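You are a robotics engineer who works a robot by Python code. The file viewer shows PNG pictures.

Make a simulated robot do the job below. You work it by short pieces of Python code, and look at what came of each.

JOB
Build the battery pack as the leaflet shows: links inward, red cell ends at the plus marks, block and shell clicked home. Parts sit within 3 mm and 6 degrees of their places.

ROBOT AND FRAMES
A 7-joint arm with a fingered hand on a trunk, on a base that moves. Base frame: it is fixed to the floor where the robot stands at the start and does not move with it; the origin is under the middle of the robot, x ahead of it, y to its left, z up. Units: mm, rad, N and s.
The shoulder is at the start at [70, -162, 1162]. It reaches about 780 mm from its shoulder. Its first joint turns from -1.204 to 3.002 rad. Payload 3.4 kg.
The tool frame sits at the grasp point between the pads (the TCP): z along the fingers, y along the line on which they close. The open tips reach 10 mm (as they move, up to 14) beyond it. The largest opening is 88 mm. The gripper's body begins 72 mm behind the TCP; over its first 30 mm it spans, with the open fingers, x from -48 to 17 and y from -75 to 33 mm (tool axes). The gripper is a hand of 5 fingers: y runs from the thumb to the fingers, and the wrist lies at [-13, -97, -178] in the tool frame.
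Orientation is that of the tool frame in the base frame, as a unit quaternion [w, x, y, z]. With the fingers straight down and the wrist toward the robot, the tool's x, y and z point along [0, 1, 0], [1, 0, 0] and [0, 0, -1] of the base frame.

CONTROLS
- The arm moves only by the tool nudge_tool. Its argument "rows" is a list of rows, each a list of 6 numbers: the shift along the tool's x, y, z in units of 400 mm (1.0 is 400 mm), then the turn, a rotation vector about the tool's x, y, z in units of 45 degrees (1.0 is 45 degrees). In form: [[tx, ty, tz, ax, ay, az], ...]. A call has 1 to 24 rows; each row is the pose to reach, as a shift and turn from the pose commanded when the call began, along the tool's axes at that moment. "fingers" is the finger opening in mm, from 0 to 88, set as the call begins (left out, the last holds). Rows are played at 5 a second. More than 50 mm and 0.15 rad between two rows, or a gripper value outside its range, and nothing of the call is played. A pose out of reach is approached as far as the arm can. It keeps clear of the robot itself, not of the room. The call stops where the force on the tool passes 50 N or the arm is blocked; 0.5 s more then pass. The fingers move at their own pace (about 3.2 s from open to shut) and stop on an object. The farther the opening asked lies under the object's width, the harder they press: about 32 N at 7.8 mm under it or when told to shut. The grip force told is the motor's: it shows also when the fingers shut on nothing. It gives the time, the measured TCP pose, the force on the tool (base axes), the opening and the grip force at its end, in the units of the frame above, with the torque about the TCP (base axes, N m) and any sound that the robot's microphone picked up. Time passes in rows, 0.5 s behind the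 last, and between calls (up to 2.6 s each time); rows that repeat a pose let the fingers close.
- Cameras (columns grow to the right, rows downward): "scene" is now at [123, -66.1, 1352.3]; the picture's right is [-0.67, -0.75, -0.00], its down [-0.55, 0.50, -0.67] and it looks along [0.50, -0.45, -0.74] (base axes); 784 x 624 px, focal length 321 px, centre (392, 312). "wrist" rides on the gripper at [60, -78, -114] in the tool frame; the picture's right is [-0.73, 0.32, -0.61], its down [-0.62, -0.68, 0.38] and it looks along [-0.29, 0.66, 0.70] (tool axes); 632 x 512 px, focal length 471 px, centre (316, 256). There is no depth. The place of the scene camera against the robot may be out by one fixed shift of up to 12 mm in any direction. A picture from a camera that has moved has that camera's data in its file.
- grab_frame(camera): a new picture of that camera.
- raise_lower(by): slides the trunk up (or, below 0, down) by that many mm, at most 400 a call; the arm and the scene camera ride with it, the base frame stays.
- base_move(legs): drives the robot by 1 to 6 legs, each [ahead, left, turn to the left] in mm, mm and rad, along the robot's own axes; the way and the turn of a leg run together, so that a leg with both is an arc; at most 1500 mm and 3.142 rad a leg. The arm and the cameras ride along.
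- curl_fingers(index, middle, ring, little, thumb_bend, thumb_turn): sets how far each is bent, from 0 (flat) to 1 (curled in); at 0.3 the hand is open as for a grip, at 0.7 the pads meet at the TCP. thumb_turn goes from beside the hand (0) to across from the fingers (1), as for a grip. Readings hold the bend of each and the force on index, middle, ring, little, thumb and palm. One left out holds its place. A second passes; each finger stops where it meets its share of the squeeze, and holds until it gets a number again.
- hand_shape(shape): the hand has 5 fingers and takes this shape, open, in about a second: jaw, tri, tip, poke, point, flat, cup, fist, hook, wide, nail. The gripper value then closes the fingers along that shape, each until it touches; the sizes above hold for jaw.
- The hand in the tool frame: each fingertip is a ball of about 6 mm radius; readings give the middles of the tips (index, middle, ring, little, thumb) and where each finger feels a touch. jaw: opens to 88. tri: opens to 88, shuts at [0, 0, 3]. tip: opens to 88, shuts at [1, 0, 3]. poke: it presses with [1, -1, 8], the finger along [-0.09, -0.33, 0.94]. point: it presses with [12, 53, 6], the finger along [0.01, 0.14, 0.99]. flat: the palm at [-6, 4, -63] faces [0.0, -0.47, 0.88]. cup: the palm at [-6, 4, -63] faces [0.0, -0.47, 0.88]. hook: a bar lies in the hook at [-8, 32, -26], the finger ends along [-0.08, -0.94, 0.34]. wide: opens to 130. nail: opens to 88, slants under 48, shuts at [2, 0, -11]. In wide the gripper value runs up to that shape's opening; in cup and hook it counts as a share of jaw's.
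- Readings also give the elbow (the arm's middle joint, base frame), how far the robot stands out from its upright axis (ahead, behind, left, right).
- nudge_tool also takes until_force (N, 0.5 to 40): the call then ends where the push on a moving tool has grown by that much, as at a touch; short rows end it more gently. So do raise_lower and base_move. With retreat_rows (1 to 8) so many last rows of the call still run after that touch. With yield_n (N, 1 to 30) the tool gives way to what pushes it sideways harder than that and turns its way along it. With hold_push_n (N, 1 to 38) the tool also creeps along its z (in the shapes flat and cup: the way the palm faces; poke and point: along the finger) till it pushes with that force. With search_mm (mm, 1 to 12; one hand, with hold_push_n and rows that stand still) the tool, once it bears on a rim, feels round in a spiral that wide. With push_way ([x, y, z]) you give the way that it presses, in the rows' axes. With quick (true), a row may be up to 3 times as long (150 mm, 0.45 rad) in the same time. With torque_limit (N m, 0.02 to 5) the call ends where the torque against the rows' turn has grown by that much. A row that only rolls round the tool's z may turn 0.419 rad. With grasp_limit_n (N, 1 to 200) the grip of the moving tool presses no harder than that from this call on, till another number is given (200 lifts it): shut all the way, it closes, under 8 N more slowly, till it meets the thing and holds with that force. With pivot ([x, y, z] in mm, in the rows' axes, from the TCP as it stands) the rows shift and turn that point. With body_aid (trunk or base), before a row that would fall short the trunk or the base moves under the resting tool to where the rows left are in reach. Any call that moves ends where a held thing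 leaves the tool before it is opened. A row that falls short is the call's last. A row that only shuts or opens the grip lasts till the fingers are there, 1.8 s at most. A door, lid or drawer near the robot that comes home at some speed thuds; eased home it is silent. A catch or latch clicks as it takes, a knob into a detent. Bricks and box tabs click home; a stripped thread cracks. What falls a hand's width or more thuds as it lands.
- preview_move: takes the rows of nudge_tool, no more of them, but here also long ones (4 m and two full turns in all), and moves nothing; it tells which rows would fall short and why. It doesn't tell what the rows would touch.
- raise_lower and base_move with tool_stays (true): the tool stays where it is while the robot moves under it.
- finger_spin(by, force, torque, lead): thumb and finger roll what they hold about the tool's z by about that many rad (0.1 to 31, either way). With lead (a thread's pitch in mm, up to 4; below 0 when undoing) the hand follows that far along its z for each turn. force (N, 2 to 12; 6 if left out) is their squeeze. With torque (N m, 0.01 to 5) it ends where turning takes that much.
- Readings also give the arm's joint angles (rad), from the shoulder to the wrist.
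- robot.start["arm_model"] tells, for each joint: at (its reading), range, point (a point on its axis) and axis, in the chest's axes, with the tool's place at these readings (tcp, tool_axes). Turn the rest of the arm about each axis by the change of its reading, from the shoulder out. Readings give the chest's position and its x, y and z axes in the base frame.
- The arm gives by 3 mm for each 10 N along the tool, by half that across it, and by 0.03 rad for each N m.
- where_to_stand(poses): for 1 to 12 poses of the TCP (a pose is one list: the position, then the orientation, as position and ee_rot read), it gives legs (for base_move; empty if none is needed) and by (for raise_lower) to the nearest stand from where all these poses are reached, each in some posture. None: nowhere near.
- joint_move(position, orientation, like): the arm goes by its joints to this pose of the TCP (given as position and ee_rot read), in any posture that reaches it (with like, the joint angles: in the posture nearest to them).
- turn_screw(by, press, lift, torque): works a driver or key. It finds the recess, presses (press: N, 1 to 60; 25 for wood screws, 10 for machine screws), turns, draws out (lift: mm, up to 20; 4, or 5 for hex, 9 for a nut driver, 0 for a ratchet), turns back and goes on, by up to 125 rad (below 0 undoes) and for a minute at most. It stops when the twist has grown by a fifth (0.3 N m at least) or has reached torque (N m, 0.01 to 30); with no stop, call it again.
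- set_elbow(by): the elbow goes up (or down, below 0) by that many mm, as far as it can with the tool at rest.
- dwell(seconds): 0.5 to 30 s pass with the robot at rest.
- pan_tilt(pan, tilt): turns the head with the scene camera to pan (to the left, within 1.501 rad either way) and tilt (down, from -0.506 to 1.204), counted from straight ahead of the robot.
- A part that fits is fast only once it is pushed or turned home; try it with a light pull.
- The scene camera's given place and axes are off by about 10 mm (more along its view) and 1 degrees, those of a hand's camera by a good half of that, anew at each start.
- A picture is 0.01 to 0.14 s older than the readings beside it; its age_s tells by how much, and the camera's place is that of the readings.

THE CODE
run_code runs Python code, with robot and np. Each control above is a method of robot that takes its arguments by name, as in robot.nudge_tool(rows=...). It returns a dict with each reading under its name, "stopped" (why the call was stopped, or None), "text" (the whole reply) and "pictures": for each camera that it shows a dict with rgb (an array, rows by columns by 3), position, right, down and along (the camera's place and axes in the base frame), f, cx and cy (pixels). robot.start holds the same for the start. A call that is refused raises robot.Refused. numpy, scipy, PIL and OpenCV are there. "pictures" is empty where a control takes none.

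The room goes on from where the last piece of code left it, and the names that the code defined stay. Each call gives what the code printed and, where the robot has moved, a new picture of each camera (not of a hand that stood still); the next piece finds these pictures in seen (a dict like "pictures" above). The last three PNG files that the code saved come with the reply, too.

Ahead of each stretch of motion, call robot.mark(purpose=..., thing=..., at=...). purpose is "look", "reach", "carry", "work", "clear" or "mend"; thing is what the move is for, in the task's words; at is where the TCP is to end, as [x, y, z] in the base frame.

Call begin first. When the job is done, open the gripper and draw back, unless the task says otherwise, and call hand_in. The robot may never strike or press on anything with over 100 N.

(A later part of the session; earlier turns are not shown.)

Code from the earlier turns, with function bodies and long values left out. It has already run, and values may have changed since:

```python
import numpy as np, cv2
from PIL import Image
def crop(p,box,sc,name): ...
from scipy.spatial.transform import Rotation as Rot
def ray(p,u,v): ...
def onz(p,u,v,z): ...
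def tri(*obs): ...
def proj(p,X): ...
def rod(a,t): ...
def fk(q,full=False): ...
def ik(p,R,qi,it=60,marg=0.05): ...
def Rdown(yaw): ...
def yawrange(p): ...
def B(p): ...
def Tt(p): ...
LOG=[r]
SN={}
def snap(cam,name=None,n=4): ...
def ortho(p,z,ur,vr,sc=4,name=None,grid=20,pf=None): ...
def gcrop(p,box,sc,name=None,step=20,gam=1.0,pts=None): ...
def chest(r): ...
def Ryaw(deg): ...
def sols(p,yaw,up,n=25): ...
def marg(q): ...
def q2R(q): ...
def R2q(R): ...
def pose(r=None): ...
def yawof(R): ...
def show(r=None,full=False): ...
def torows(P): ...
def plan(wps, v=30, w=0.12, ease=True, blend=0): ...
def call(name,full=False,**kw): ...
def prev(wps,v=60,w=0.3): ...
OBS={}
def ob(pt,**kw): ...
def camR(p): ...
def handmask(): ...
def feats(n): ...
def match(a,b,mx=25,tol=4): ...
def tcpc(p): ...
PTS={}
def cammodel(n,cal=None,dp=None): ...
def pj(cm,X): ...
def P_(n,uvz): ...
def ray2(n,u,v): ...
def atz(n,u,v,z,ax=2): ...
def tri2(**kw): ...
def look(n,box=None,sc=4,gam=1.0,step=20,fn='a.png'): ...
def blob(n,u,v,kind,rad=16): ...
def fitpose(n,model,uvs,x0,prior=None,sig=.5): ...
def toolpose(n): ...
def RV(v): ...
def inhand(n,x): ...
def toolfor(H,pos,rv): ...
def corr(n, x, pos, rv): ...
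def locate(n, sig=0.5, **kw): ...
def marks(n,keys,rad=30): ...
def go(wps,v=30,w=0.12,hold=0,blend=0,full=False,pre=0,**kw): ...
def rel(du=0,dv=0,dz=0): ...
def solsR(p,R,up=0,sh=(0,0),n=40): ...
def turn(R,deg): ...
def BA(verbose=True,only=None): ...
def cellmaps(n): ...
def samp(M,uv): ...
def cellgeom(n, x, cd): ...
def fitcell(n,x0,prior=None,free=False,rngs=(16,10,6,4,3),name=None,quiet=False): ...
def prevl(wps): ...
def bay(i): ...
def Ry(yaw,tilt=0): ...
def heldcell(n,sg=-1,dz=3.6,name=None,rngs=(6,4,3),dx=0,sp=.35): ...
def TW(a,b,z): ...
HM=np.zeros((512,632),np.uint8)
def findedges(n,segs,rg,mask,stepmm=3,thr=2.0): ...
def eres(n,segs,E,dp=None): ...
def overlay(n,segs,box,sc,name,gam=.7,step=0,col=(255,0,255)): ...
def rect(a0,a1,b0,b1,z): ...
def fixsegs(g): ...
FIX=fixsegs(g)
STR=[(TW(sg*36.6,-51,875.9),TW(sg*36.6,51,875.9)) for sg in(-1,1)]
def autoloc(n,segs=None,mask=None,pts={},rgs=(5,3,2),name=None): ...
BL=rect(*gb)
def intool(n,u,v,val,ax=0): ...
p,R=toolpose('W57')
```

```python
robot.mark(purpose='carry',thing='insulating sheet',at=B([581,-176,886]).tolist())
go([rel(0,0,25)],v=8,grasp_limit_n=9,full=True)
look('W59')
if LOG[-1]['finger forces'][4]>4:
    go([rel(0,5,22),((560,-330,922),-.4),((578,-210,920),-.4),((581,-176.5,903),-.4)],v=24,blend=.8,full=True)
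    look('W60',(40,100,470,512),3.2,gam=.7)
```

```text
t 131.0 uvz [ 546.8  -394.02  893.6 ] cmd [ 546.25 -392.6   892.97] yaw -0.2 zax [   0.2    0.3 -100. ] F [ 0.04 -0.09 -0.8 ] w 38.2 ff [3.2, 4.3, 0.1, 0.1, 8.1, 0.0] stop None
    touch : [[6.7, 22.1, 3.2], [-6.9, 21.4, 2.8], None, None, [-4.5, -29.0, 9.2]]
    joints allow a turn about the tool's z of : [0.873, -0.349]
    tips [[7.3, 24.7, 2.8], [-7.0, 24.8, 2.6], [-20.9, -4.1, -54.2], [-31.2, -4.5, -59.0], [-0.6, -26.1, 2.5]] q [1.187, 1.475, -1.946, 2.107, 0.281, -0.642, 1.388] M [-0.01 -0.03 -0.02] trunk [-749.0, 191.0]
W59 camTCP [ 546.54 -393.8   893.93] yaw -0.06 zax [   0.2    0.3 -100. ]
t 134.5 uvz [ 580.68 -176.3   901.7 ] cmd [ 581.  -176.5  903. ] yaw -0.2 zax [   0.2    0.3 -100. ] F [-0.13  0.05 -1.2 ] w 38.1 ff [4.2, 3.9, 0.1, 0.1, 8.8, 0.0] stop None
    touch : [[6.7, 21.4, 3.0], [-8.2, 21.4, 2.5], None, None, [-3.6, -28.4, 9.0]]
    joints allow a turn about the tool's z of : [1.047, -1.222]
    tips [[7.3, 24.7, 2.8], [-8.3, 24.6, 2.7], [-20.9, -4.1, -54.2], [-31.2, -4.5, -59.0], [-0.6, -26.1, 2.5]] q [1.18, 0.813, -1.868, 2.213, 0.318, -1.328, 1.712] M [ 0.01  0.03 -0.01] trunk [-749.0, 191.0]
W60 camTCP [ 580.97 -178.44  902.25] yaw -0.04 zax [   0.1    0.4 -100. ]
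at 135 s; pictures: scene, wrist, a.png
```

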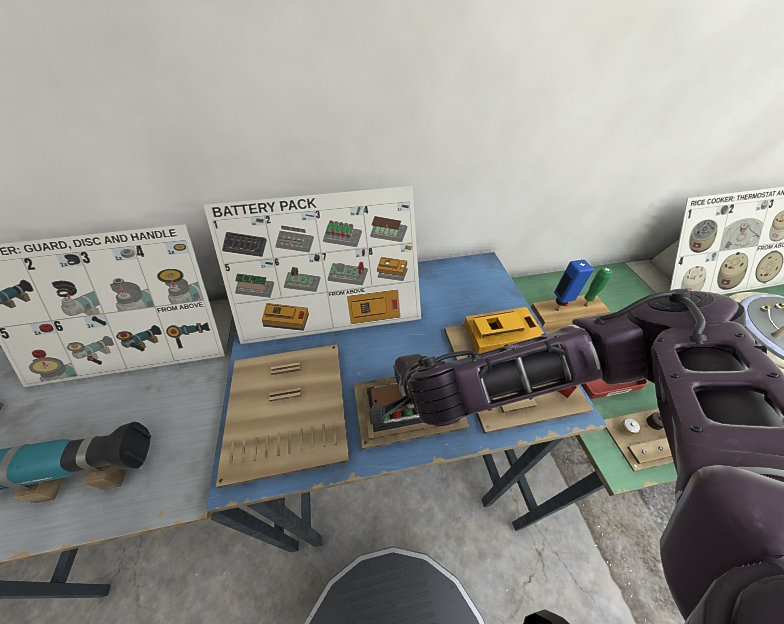

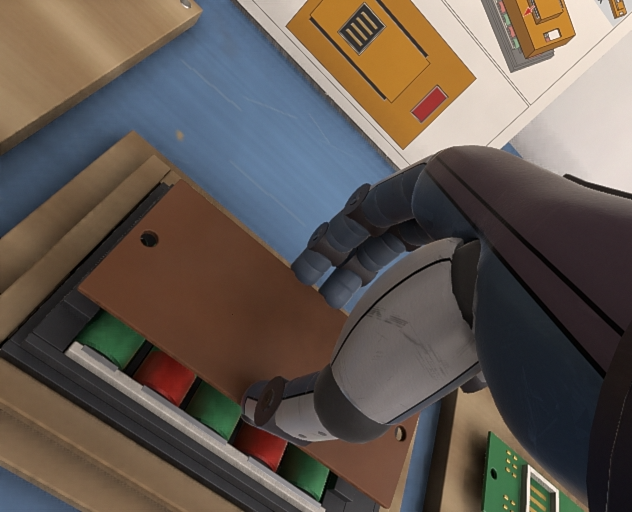

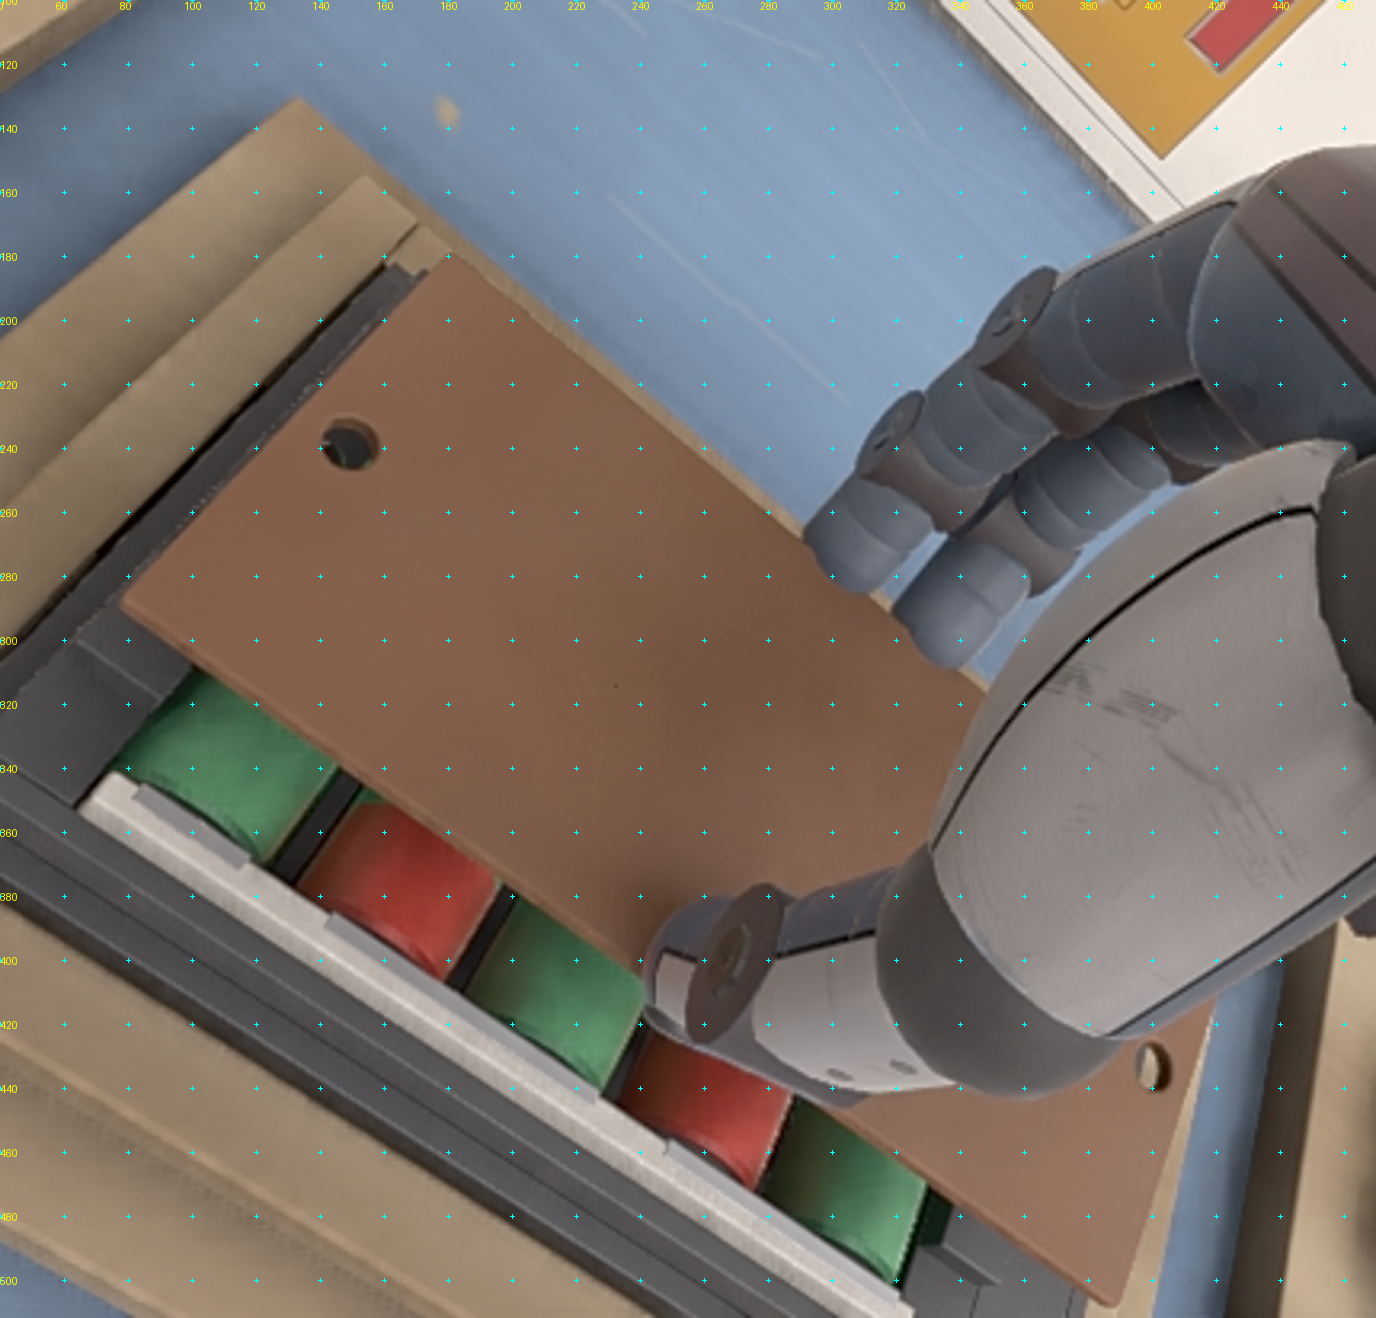

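```python
def polymask(n,P,base=HM,grow=6):
    m=np.zeros_like(HM);cv2.fillConvexPoly(m,cv2.convexHull(P_(n,P).astype(np.int32)),1)
    return cv2.dilate(m,np.ones((2*grow+1,)*2))|base
def xf(x,P): return np.array(P,float)@RV(x[3:6]).T+x[:3]
def lrect(a,b,z,c=(0,0)): q=[(c[0]-a,c[1]-b,z),(c[0]-a,c[1]+b,z),(c[0]+a,c[1]+b,z),(c[0]+a,c[1]-b,z)];return [(q[i],q[(i+1)%4]) for i in range(4)]
def lcirc(c,r,k=8): q=[(c[0]+r*np.cos(t),c[1]+r*np.sin(t),c[2]) for t in np.arange(k)*2*np.pi/k];return [(q[i],q[(i+1)%k]) for i in range(k)]
SH=dict(HL=(0,56,0),HR=(0,-56,0),FL=(24.6,61.2,0),NL=(-24.6,61.2,0),NR=(-24.6,-61.2,0),FR=(24.6,-61.2,0))
def fitm(M,n,x0,prior=None,**kw): return fitpose(n,[M[k] for k in kw],list(kw.values()),x0,prior)
fitm(SH,'W57',[547,-392,865,0,0,0],HL=(161,224.3),FL=(187.3,168.7),NR=(403,489),NL=(95.5,269))
x=fitm(SH,'W60',[580,-176,897,0,0,0],HL=(149.3,238.3),HR=(400.3,433.3),FL=(181.3,179),NL=(79.3,286.3),NR=(390.7,506.5))
autoloc('W60',FIX+BL+STR,mask=polymask('W60',xf(x,list(SH.values()))),pts=dict(pcbFL=(489.5,431.5),pcbHL=(493.7,473.7)),name='b.png')
x=fitm(SH,'W60',x,HL=(149.3,238.3),HR=(400.3,433.3),FL=(181.3,179),NL=(79.3,286.3),NR=(390.7,506.5))
print(inhand('W60',x)[0])
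im=Image.new('RGB',(1400,700));im.paste(gcrop(SN['W60'],(65,170,205,310),5,step=10,gam=.6),(0,0));im.paste(gcrop(SN['W60'],(370,400,510,512),5,step=10,gam=.6),(700,0));im.save('a.png')
```

```text
fit [ 547.64 -392.17  865.56   -0.11   -0.06    0.1 ] sd [0.28 0.08 0.29 0.56 0.7  0.26] res [-0.2 -0.1  0.1  0.   0.   0.   0.1  0.1]
fit [ 576.65 -177.57  898.54   -1.65   -5.62   -1.1 ] sd [0.21 0.09 0.3  0.48 0.64 0.21] res [ 0.2 -0.2  0.2 -1.  -0.4  0.1  0.3  0.1 -0.3  0.9]
loc W60 [ 0.17  0.55 -0.09] [ 0.   -0.02  0.12] inl 168 / 181 pts [ 0.7 -0.2 -0.3  0. ] TCP [ 581.15 -177.89  902.16]
fit [ 576.82 -177.04  898.45   -1.64   -5.65   -0.98] sd [0.21 0.09 0.3  0.48 0.64 0.21] res [ 0.2 -0.2  0.2 -1.  -0.4  0.1  0.3  0.1 -0.3  0.9]
[ 0.85 -4.33  3.7 ]
at 135 s; pictures: b.png, a.png
```

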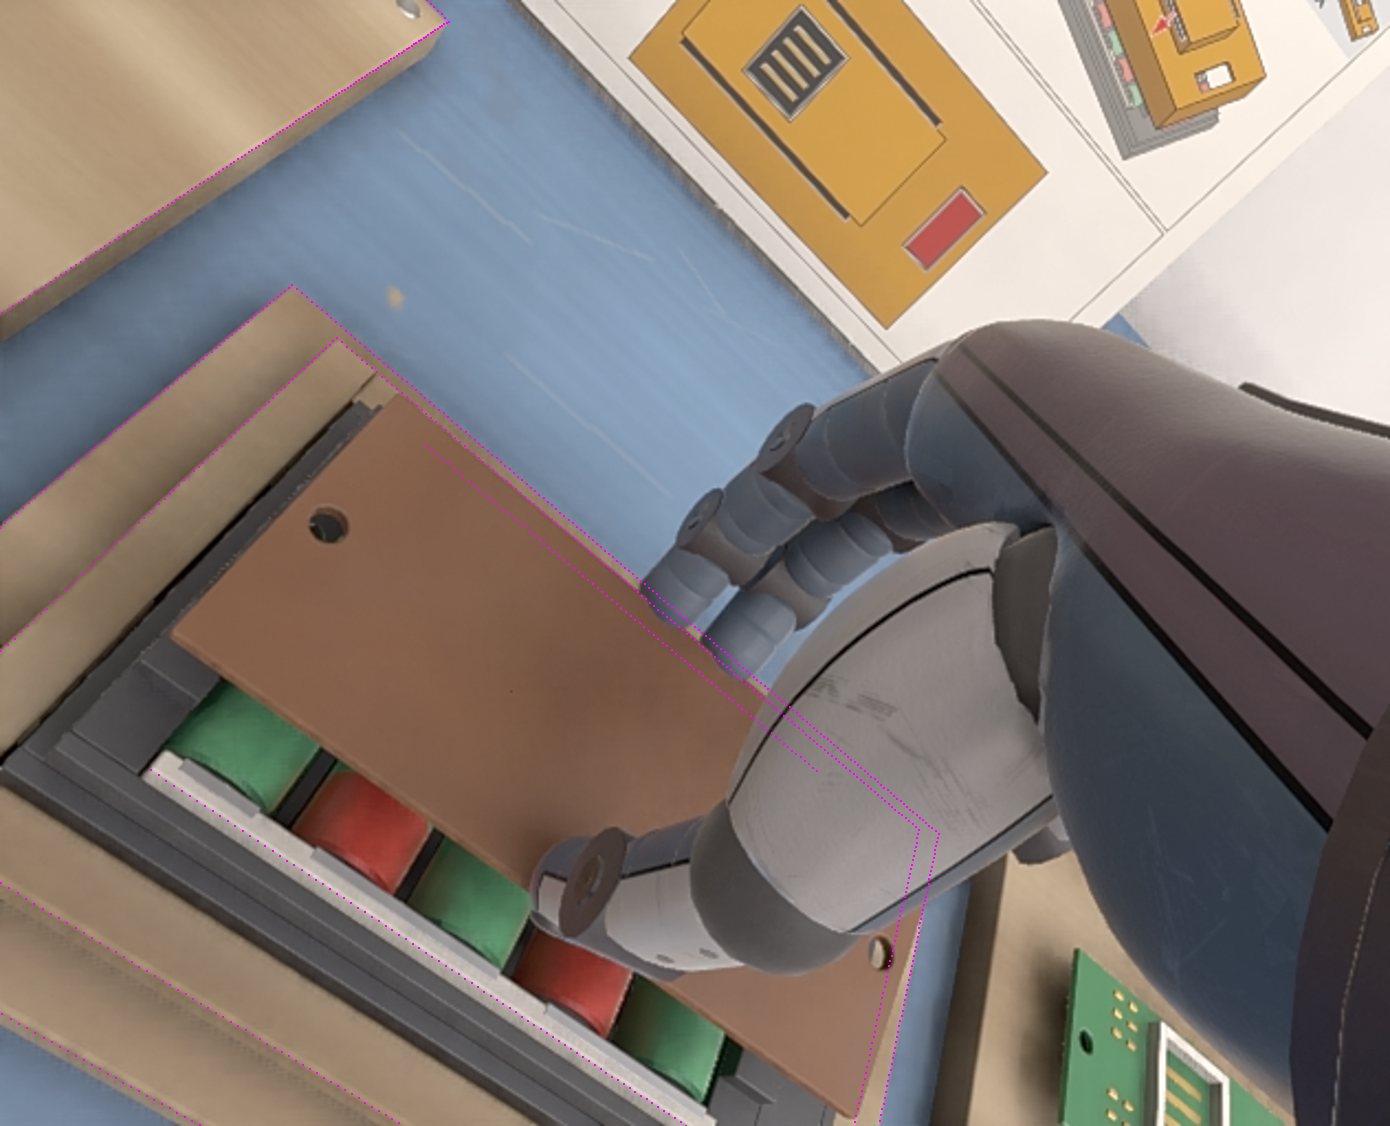

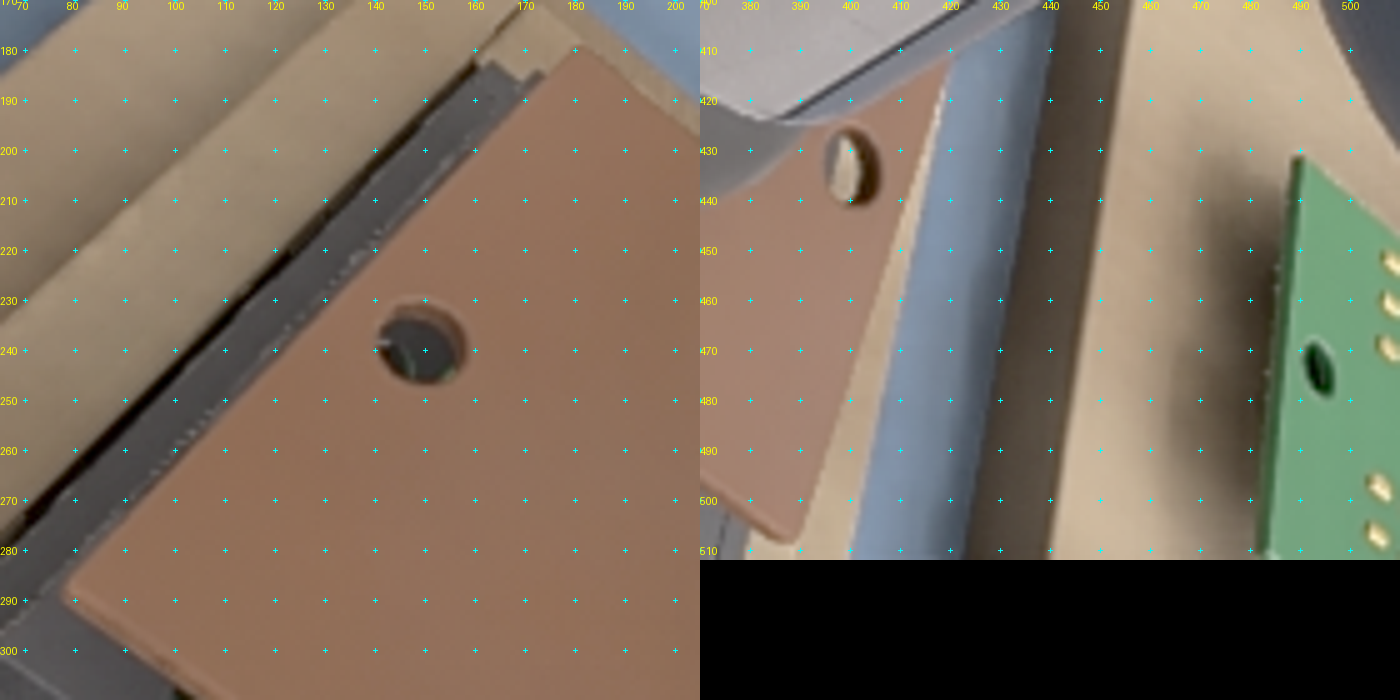

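```python
PC=(PTS['pinLtop']+PTS['pinRtop'])/2;print(PC,PTS['pinLtop'],PTS['pinRtop'])
go([corr('W60',x,(PC[0],PC[1],891),(0,0,-.4))],v=4,w=.035,hold=1,full=True)
look('W61')
def two(n,b1=(65,170,205,310),b2=(340,400,480,512),pts=None,name='a.png',gam=.6):
    im=Image.new('RGB',(1400,700));im.paste(gcrop(SN[n],b1,5,step=10,gam=gam,pts=pts),(0,0));im.paste(gcrop(SN[n],b2,5,step=10,gam=gam,pts=pts),(700,0));im.save(name)
H=inhand('W60',x)
def predict(n,H): p,R=toolpose(n);return np.r_[p+R@H[0],Rot.from_matrix(R@H[1]).as_rotvec(degrees=True)]
autoloc('W61',FIX+BL+STR,mask=polymask('W61',xf(predict('W61',H),list(SH.values()))));print(predict('W61',H))
two('W61',b2=(370,400,510,512),pts=P_('W61',[PTS['pinLtop'],PTS['pinRtop']]))
```

```text
[ 579.86 -175.72  887.08] [ 580.37 -119.83  886.84] [ 579.35 -231.61  887.32]
t 136.0 uvz [ 584.1  -176.88  894.8 ] cmd [ 584.38 -175.24  895.08] yaw 0.3 zax [ -9.8   2.8 -99.5] F [-1.44  0.79 -0.2 ] w 37.8 ff [3.9, 4.1, 0.0, 0.1, 8.7, 0.0] stop None
    touch : [[6.8, 22.5, 2.9], [-8.2, 20.5, 3.5], None, None, [-3.8, -27.8, 9.4]]
    joints allow a turn about the tool's z of : [1.571, -1.047]
    tips [[7.3, 24.7, 2.8], [-8.3, 24.6, 2.7], [-20.9, -4.1, -54.2], [-31.2, -4.5, -59.0], [-0.6, -26.1, 2.5]] q [1.22, 0.808, -1.869, 2.143, 0.468, -1.232, 1.658] M [ 0.01  0.01 -0.03] trunk [-749.0, 191.0]
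W61 camTCP [ 585.28 -177.26  896.61] yaw 0.28 zax [ -9.8   2.5 -99.5]
loc W61 [-0.54  0.09 -1.05] [ 0.06 -0.1   0.11] inl 224 / 228 pts [] TCP [ 584.74 -177.16  895.56]
[ 580.07 -176.25  892.32   -0.4    -0.03   -0.7 ]
at 136 s; pictures: scene, wrist, a.png
```

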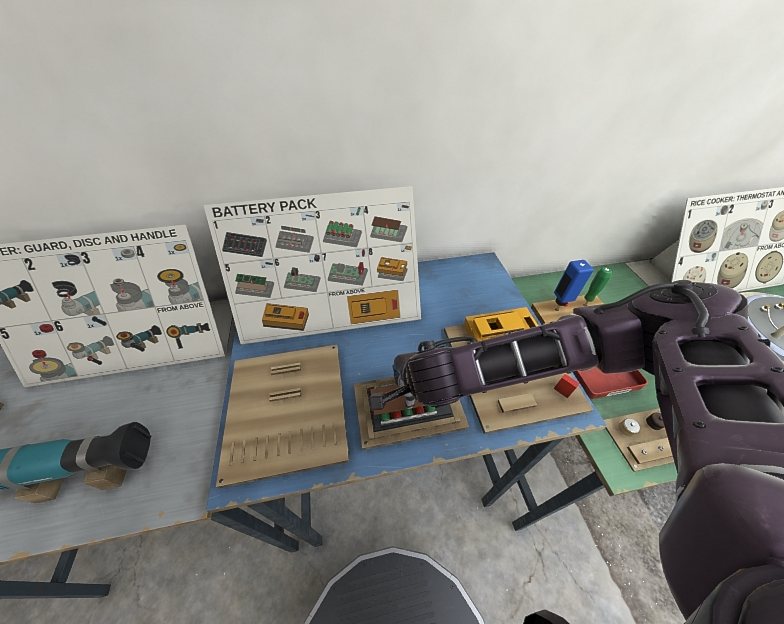

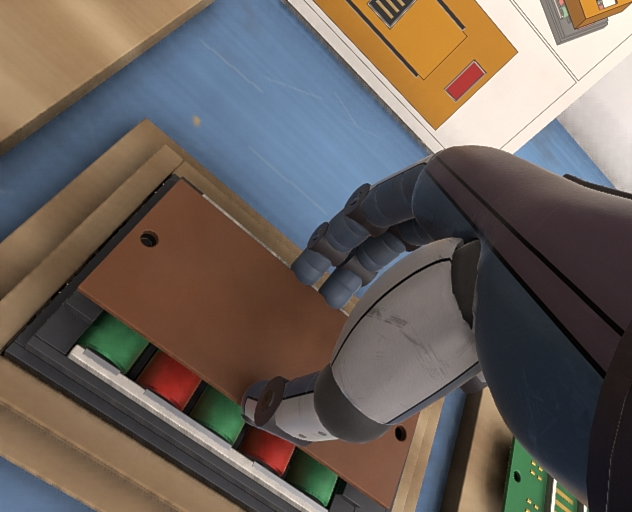

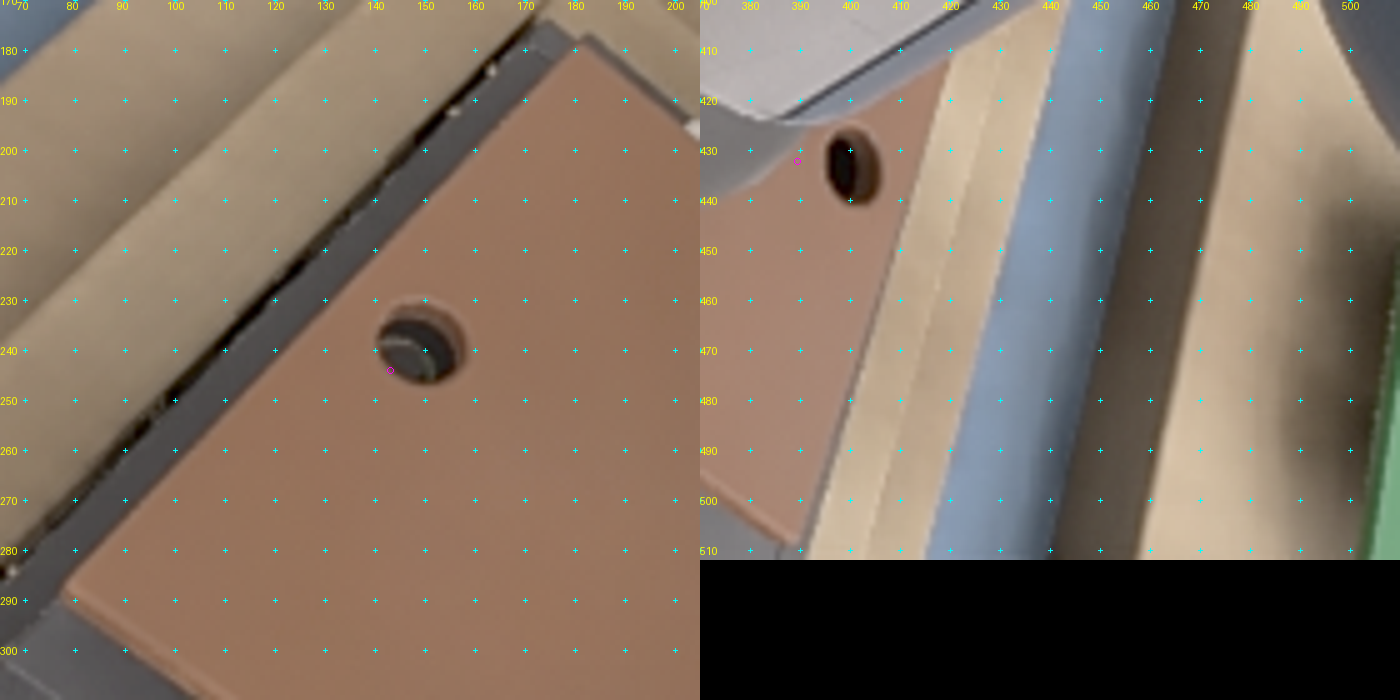

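```python
x=predict('W61',H)
go([corr('W61',x,(PC[0],PC[1],891),(0,0,-.5)),corr('W61',x,(PC[0],PC[1],885),(0,0,-.5))],v=1.5,until_force=2.5,full=True)
look('W62');autoloc('W62',FIX+BL+STR,mask=polymask('W62',xf(predict('W62',H),list(SH.values()))));print(predict('W62',H))
two('W62',b2=(370,400,510,512),pts=P_('W62',[PTS['pinLtop'],PTS['pinRtop']]))
```

```text
t 137.5 uvz [ 584.02 -173.96  889.6 ] cmd [ 584.17 -174.72  887.76] yaw 0.3 zax [ -9.8   3.5 -99.5] F [-0.65 -1.27  1.1 ] w 37.8 ff [3.2, 4.4, 0.0, 0.1, 8.5, 0.1] stop None
    touch : [[8.0, 22.6, 3.9], [-7.4, 22.5, 3.6], None, None, [-4.7, -29.1, 8.8]]
    joints allow a turn about the tool's z of : [1.745, -1.047]
    tips [[8.0, 26.3, 2.4], [-8.3, 24.6, 2.7], [-20.9, -4.1, -54.2], [-31.2, -4.5, -59.0], [-0.2, -25.9, 1.9]] q [1.201, 0.805, -1.869, 2.126, 0.449, -1.211, 1.663] M [-0.03  0.02 -0.02] trunk [-749.0, 191.0]
W62 camTCP [ 585.27 -177.14  888.74] yaw 0.35 zax [ -9.9   3.5 -99.5]
loc W62 [-0.23  0.81 -0.04] [ 0.09 -0.2   0.08] inl 223 / 229 pts [] TCP [ 585.05 -176.34  888.7 ]
[ 580.38 -175.39  885.46    0.18   -0.09   -0.71]
at 138 s; pictures: scene, wrist, a.png
```

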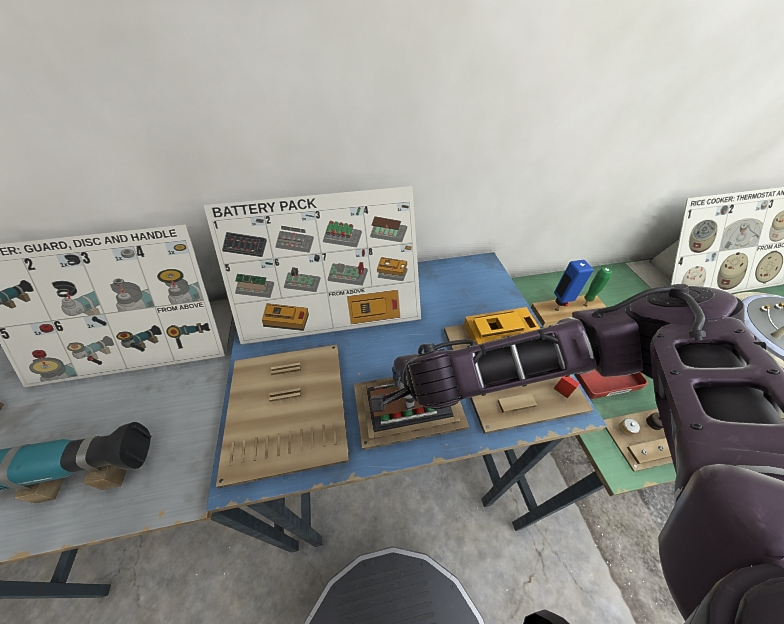

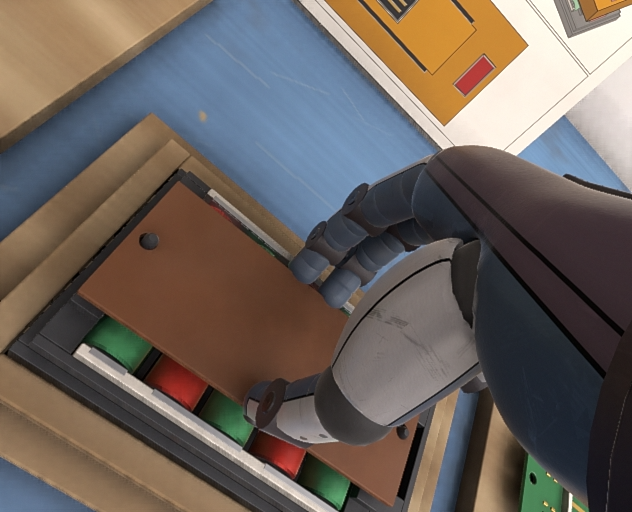

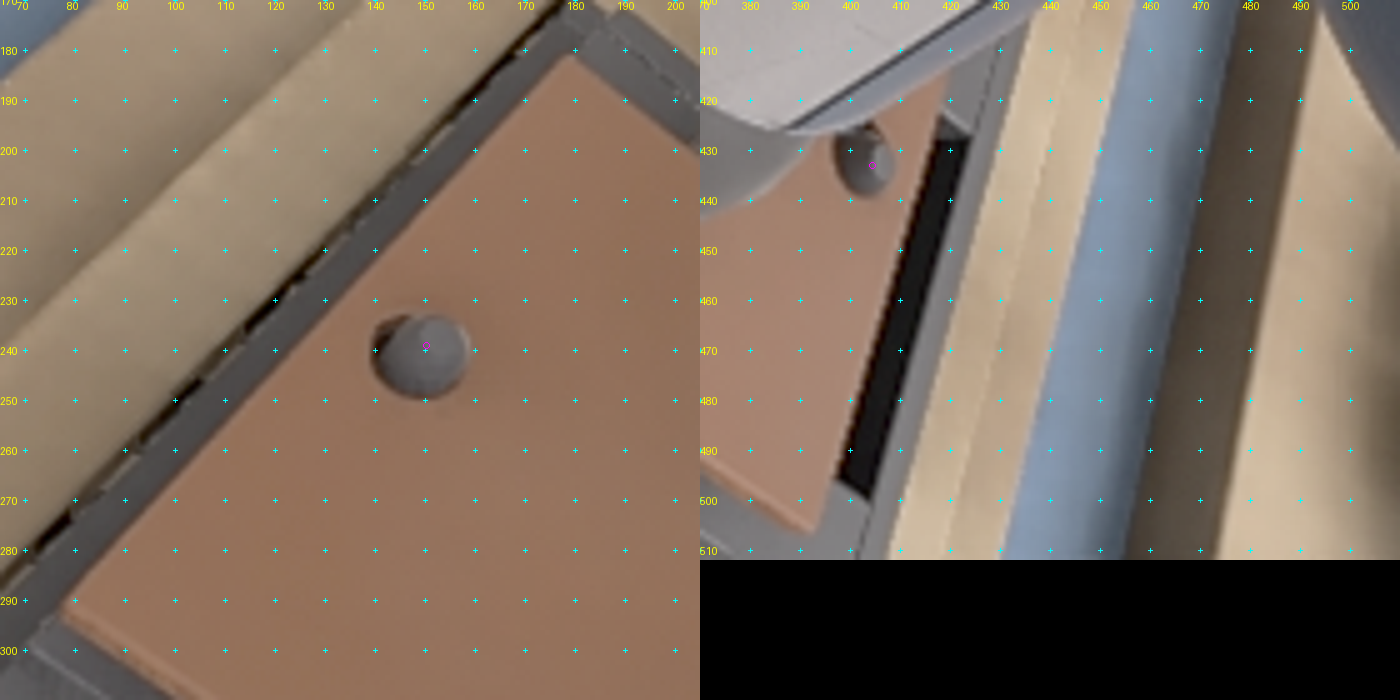

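```python
go([rel(-.2,-.4,-1),rel(-.2,-.4,-6)],v=1.5,until_force=3,full=True)
robot.mark(purpose='clear',thing='insulating sheet',at=B([584,-176,915]).tolist())
go([rel(-2,0,1.0)],v=.7,fingers=60,hold=2,full=True)
look('W63',(40,100,470,512),3.2,gam=.7)
```

```text
t 139.1 uvz [ 582.94 -174.98  885.8 ] cmd [ 584.05 -174.96  887.08] yaw 0.4 zax [ -9.6   3.6 -99.5] F [-0.06 -1.12  0.6 ] w 37.5 ff [3.7, 6.0, 0.0, 0.0, 8.6, 0.0] stop stopped in row 5: the force on the tool changed by as much as was asked; the commanded pose now lies on the row's line, as far along as the tool got
    touch : [[7.2, 21.2, 4.1], [-7.1, 21.8, 5.4], None, None, [-4.2, -27.3, 8.8]]
    joints allow a turn about the tool's z of : [1.571, -1.047]
    stopped in row 5 : the force on the tool changed by as much as was asked; the commanded pose now lies on the row's line, as far along as the tool got
    tips [[7.4, 24.1, 2.6], [-8.3, 24.6, 2.7], [-20.9, -4.1, -54.2], [-31.2, -4.5, -59.0], [0.5, -26.0, 3.6]] q [1.192, 0.803, -1.869, 2.121, 0.438, -1.21, 1.665] M [-0.02 -0.04  0.02] trunk [-749.0, 191.0]
t 141.4 uvz [ 580.06 -175.15  887.7 ] cmd [ 582.05 -174.96  888.08] yaw 0.4 zax [ -9.6   3.6 -99.5] F [-6.34  1.26  4.  ] w 60.2 ff [0.0, 6.1, 0.1, 0.0, 0.1, 0.0] stop None
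    mean force : [-3.51, 2.43, 4.27]
    touch : [None, [-11.2, 37.2, 9.2], None, None, None]
    joints allow a turn about the tool's z of : [1.396, -1.047]
    tips [[7.0, 36.3, 4.2], [-7.1, 35.3, 2.8], [-21.2, -6.1, -46.8], [-31.0, -7.0, -52.2], [-0.3, -36.5, 3.2]] q [1.19, 0.806, -1.869, 2.136, 0.435, -1.22, 1.67] M [-0.07 -0.11 -0.03] trunk [-749.0, 191.0]
W63 camTCP [ 581.23 -175.55  887.09] yaw 0.40 zax [ -9.6   3.5 -99.5]
at 141 s; pictures: scene, wrist, a.png
```

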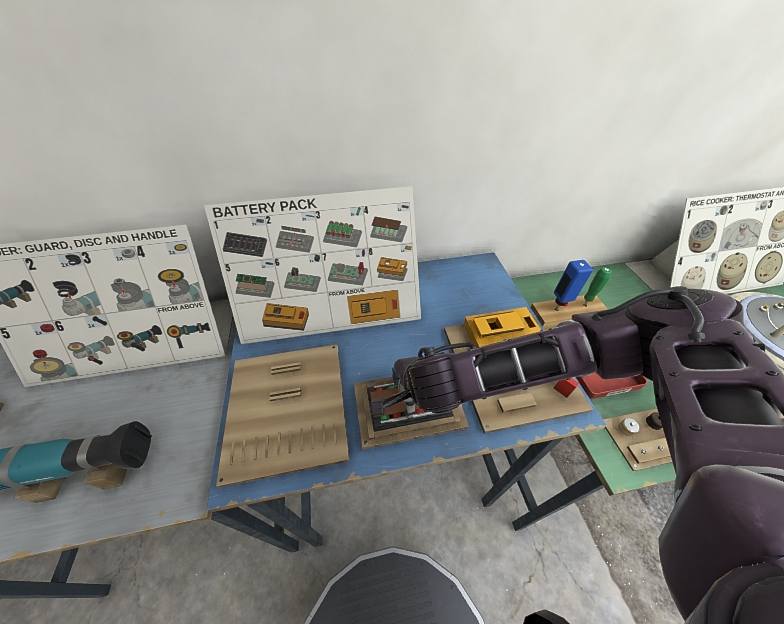

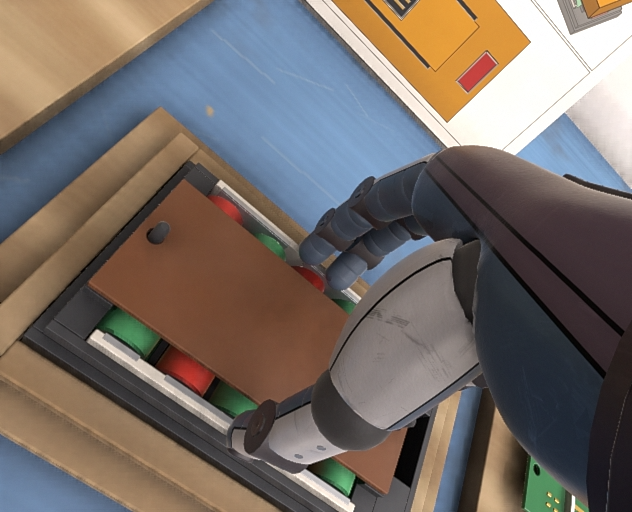

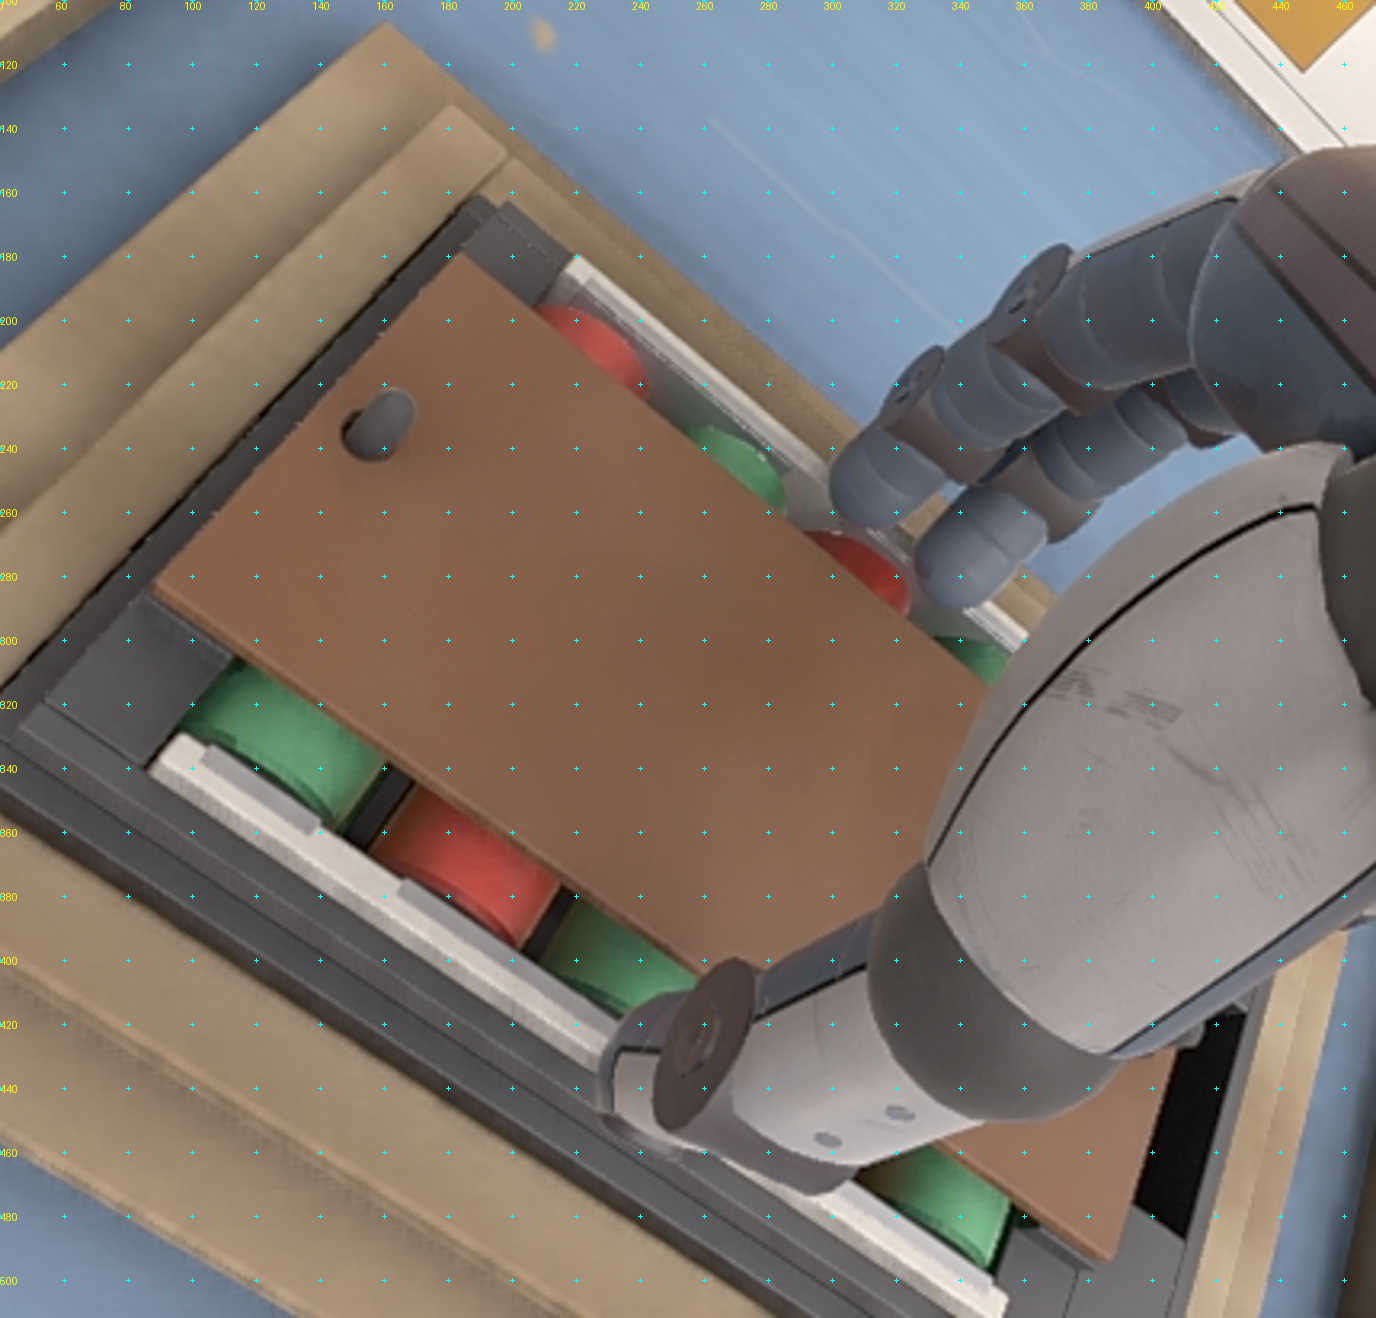

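```python
go([rel(-2,0,.5),rel(-2.5,0,6)],v=2,fingers=56)
robot.mark(purpose='reach',thing='circuit board',at=B([612,-389,866]).tolist())
Rp=Ry(-.3,-1)
go([rel(0,0,28),((595,-260,928),Rp)],v=22,blend=.8,fingers=48)
look('W64');Image.fromarray(SN['W64']['rgb']).resize((1264,1024),Image.BICUBIC).save('b.png')
go([((609,-375,920),Rp),((610.5,-388.3,897),Rp)],v=24,blend=.8,full=True)
look('W65',(60,150,440,500),3.5)
```

```text
t 142.9 uvz [ 578.88 -173.71  892.6 ] cmd [ 579.55 -174.96  894.08] yaw 0.3 zax [ -9.8   3.5 -99.5] F [ 0.22 -0.01  0.6 ] w 56.8 ff [0.0, 0.0, 0.0, 0.0, 0.0, 0.0] stop None
    joints allow a turn about the tool's z of : [1.396, -1.047]
t 144.9 uvz [ 594.94 -260.47  925.6 ] cmd [ 595. -260.  928.] yaw -0.2 zax [   1.3   -0.2 -100. ] F [-1.15  0.37  0.3 ] w 48.4 ff [0.0, 0.1, 0.0, 0.1, 0.0, 0.1] stop None
    joints allow a turn about the tool's z of : [0.349, -0.873]
W64 camTCP [ 594.93 -261.45  925.66] yaw -0.06 zax [   1.2    0.  -100. ]
t 147.3 uvz [ 612.43 -387.03  894.6 ] cmd [ 610.5 -388.3  897. ] yaw -0.2 zax [   1.9   -0.  -100. ] F [-0.98 -0.76 -0.6 ] w 48.4 ff [0.0, 0.0, 0.1, 0.0, 0.0, 0.0] stop None
    joints allow a turn about the tool's z of : [2.269, -0.349]
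    tips [[6.1, 29.9, 3.1], [-6.9, 29.7, 2.9], [-20.2, -6.0, -45.6], [-31.2, -7.5, -50.9], [0.4, -30.4, 2.7]] q [1.213, 1.318, -1.874, 1.925, 0.438, -0.632, 1.29] M [ 0.04  0.02 -0.01] trunk [-749.0, 191.0]
W65 camTCP [ 611.41 -389.24  895.22] yaw -0.19 zax [   1.9   -0.1 -100. ]
at 147 s; pictures: scene, wrist, b.png, a.png
```

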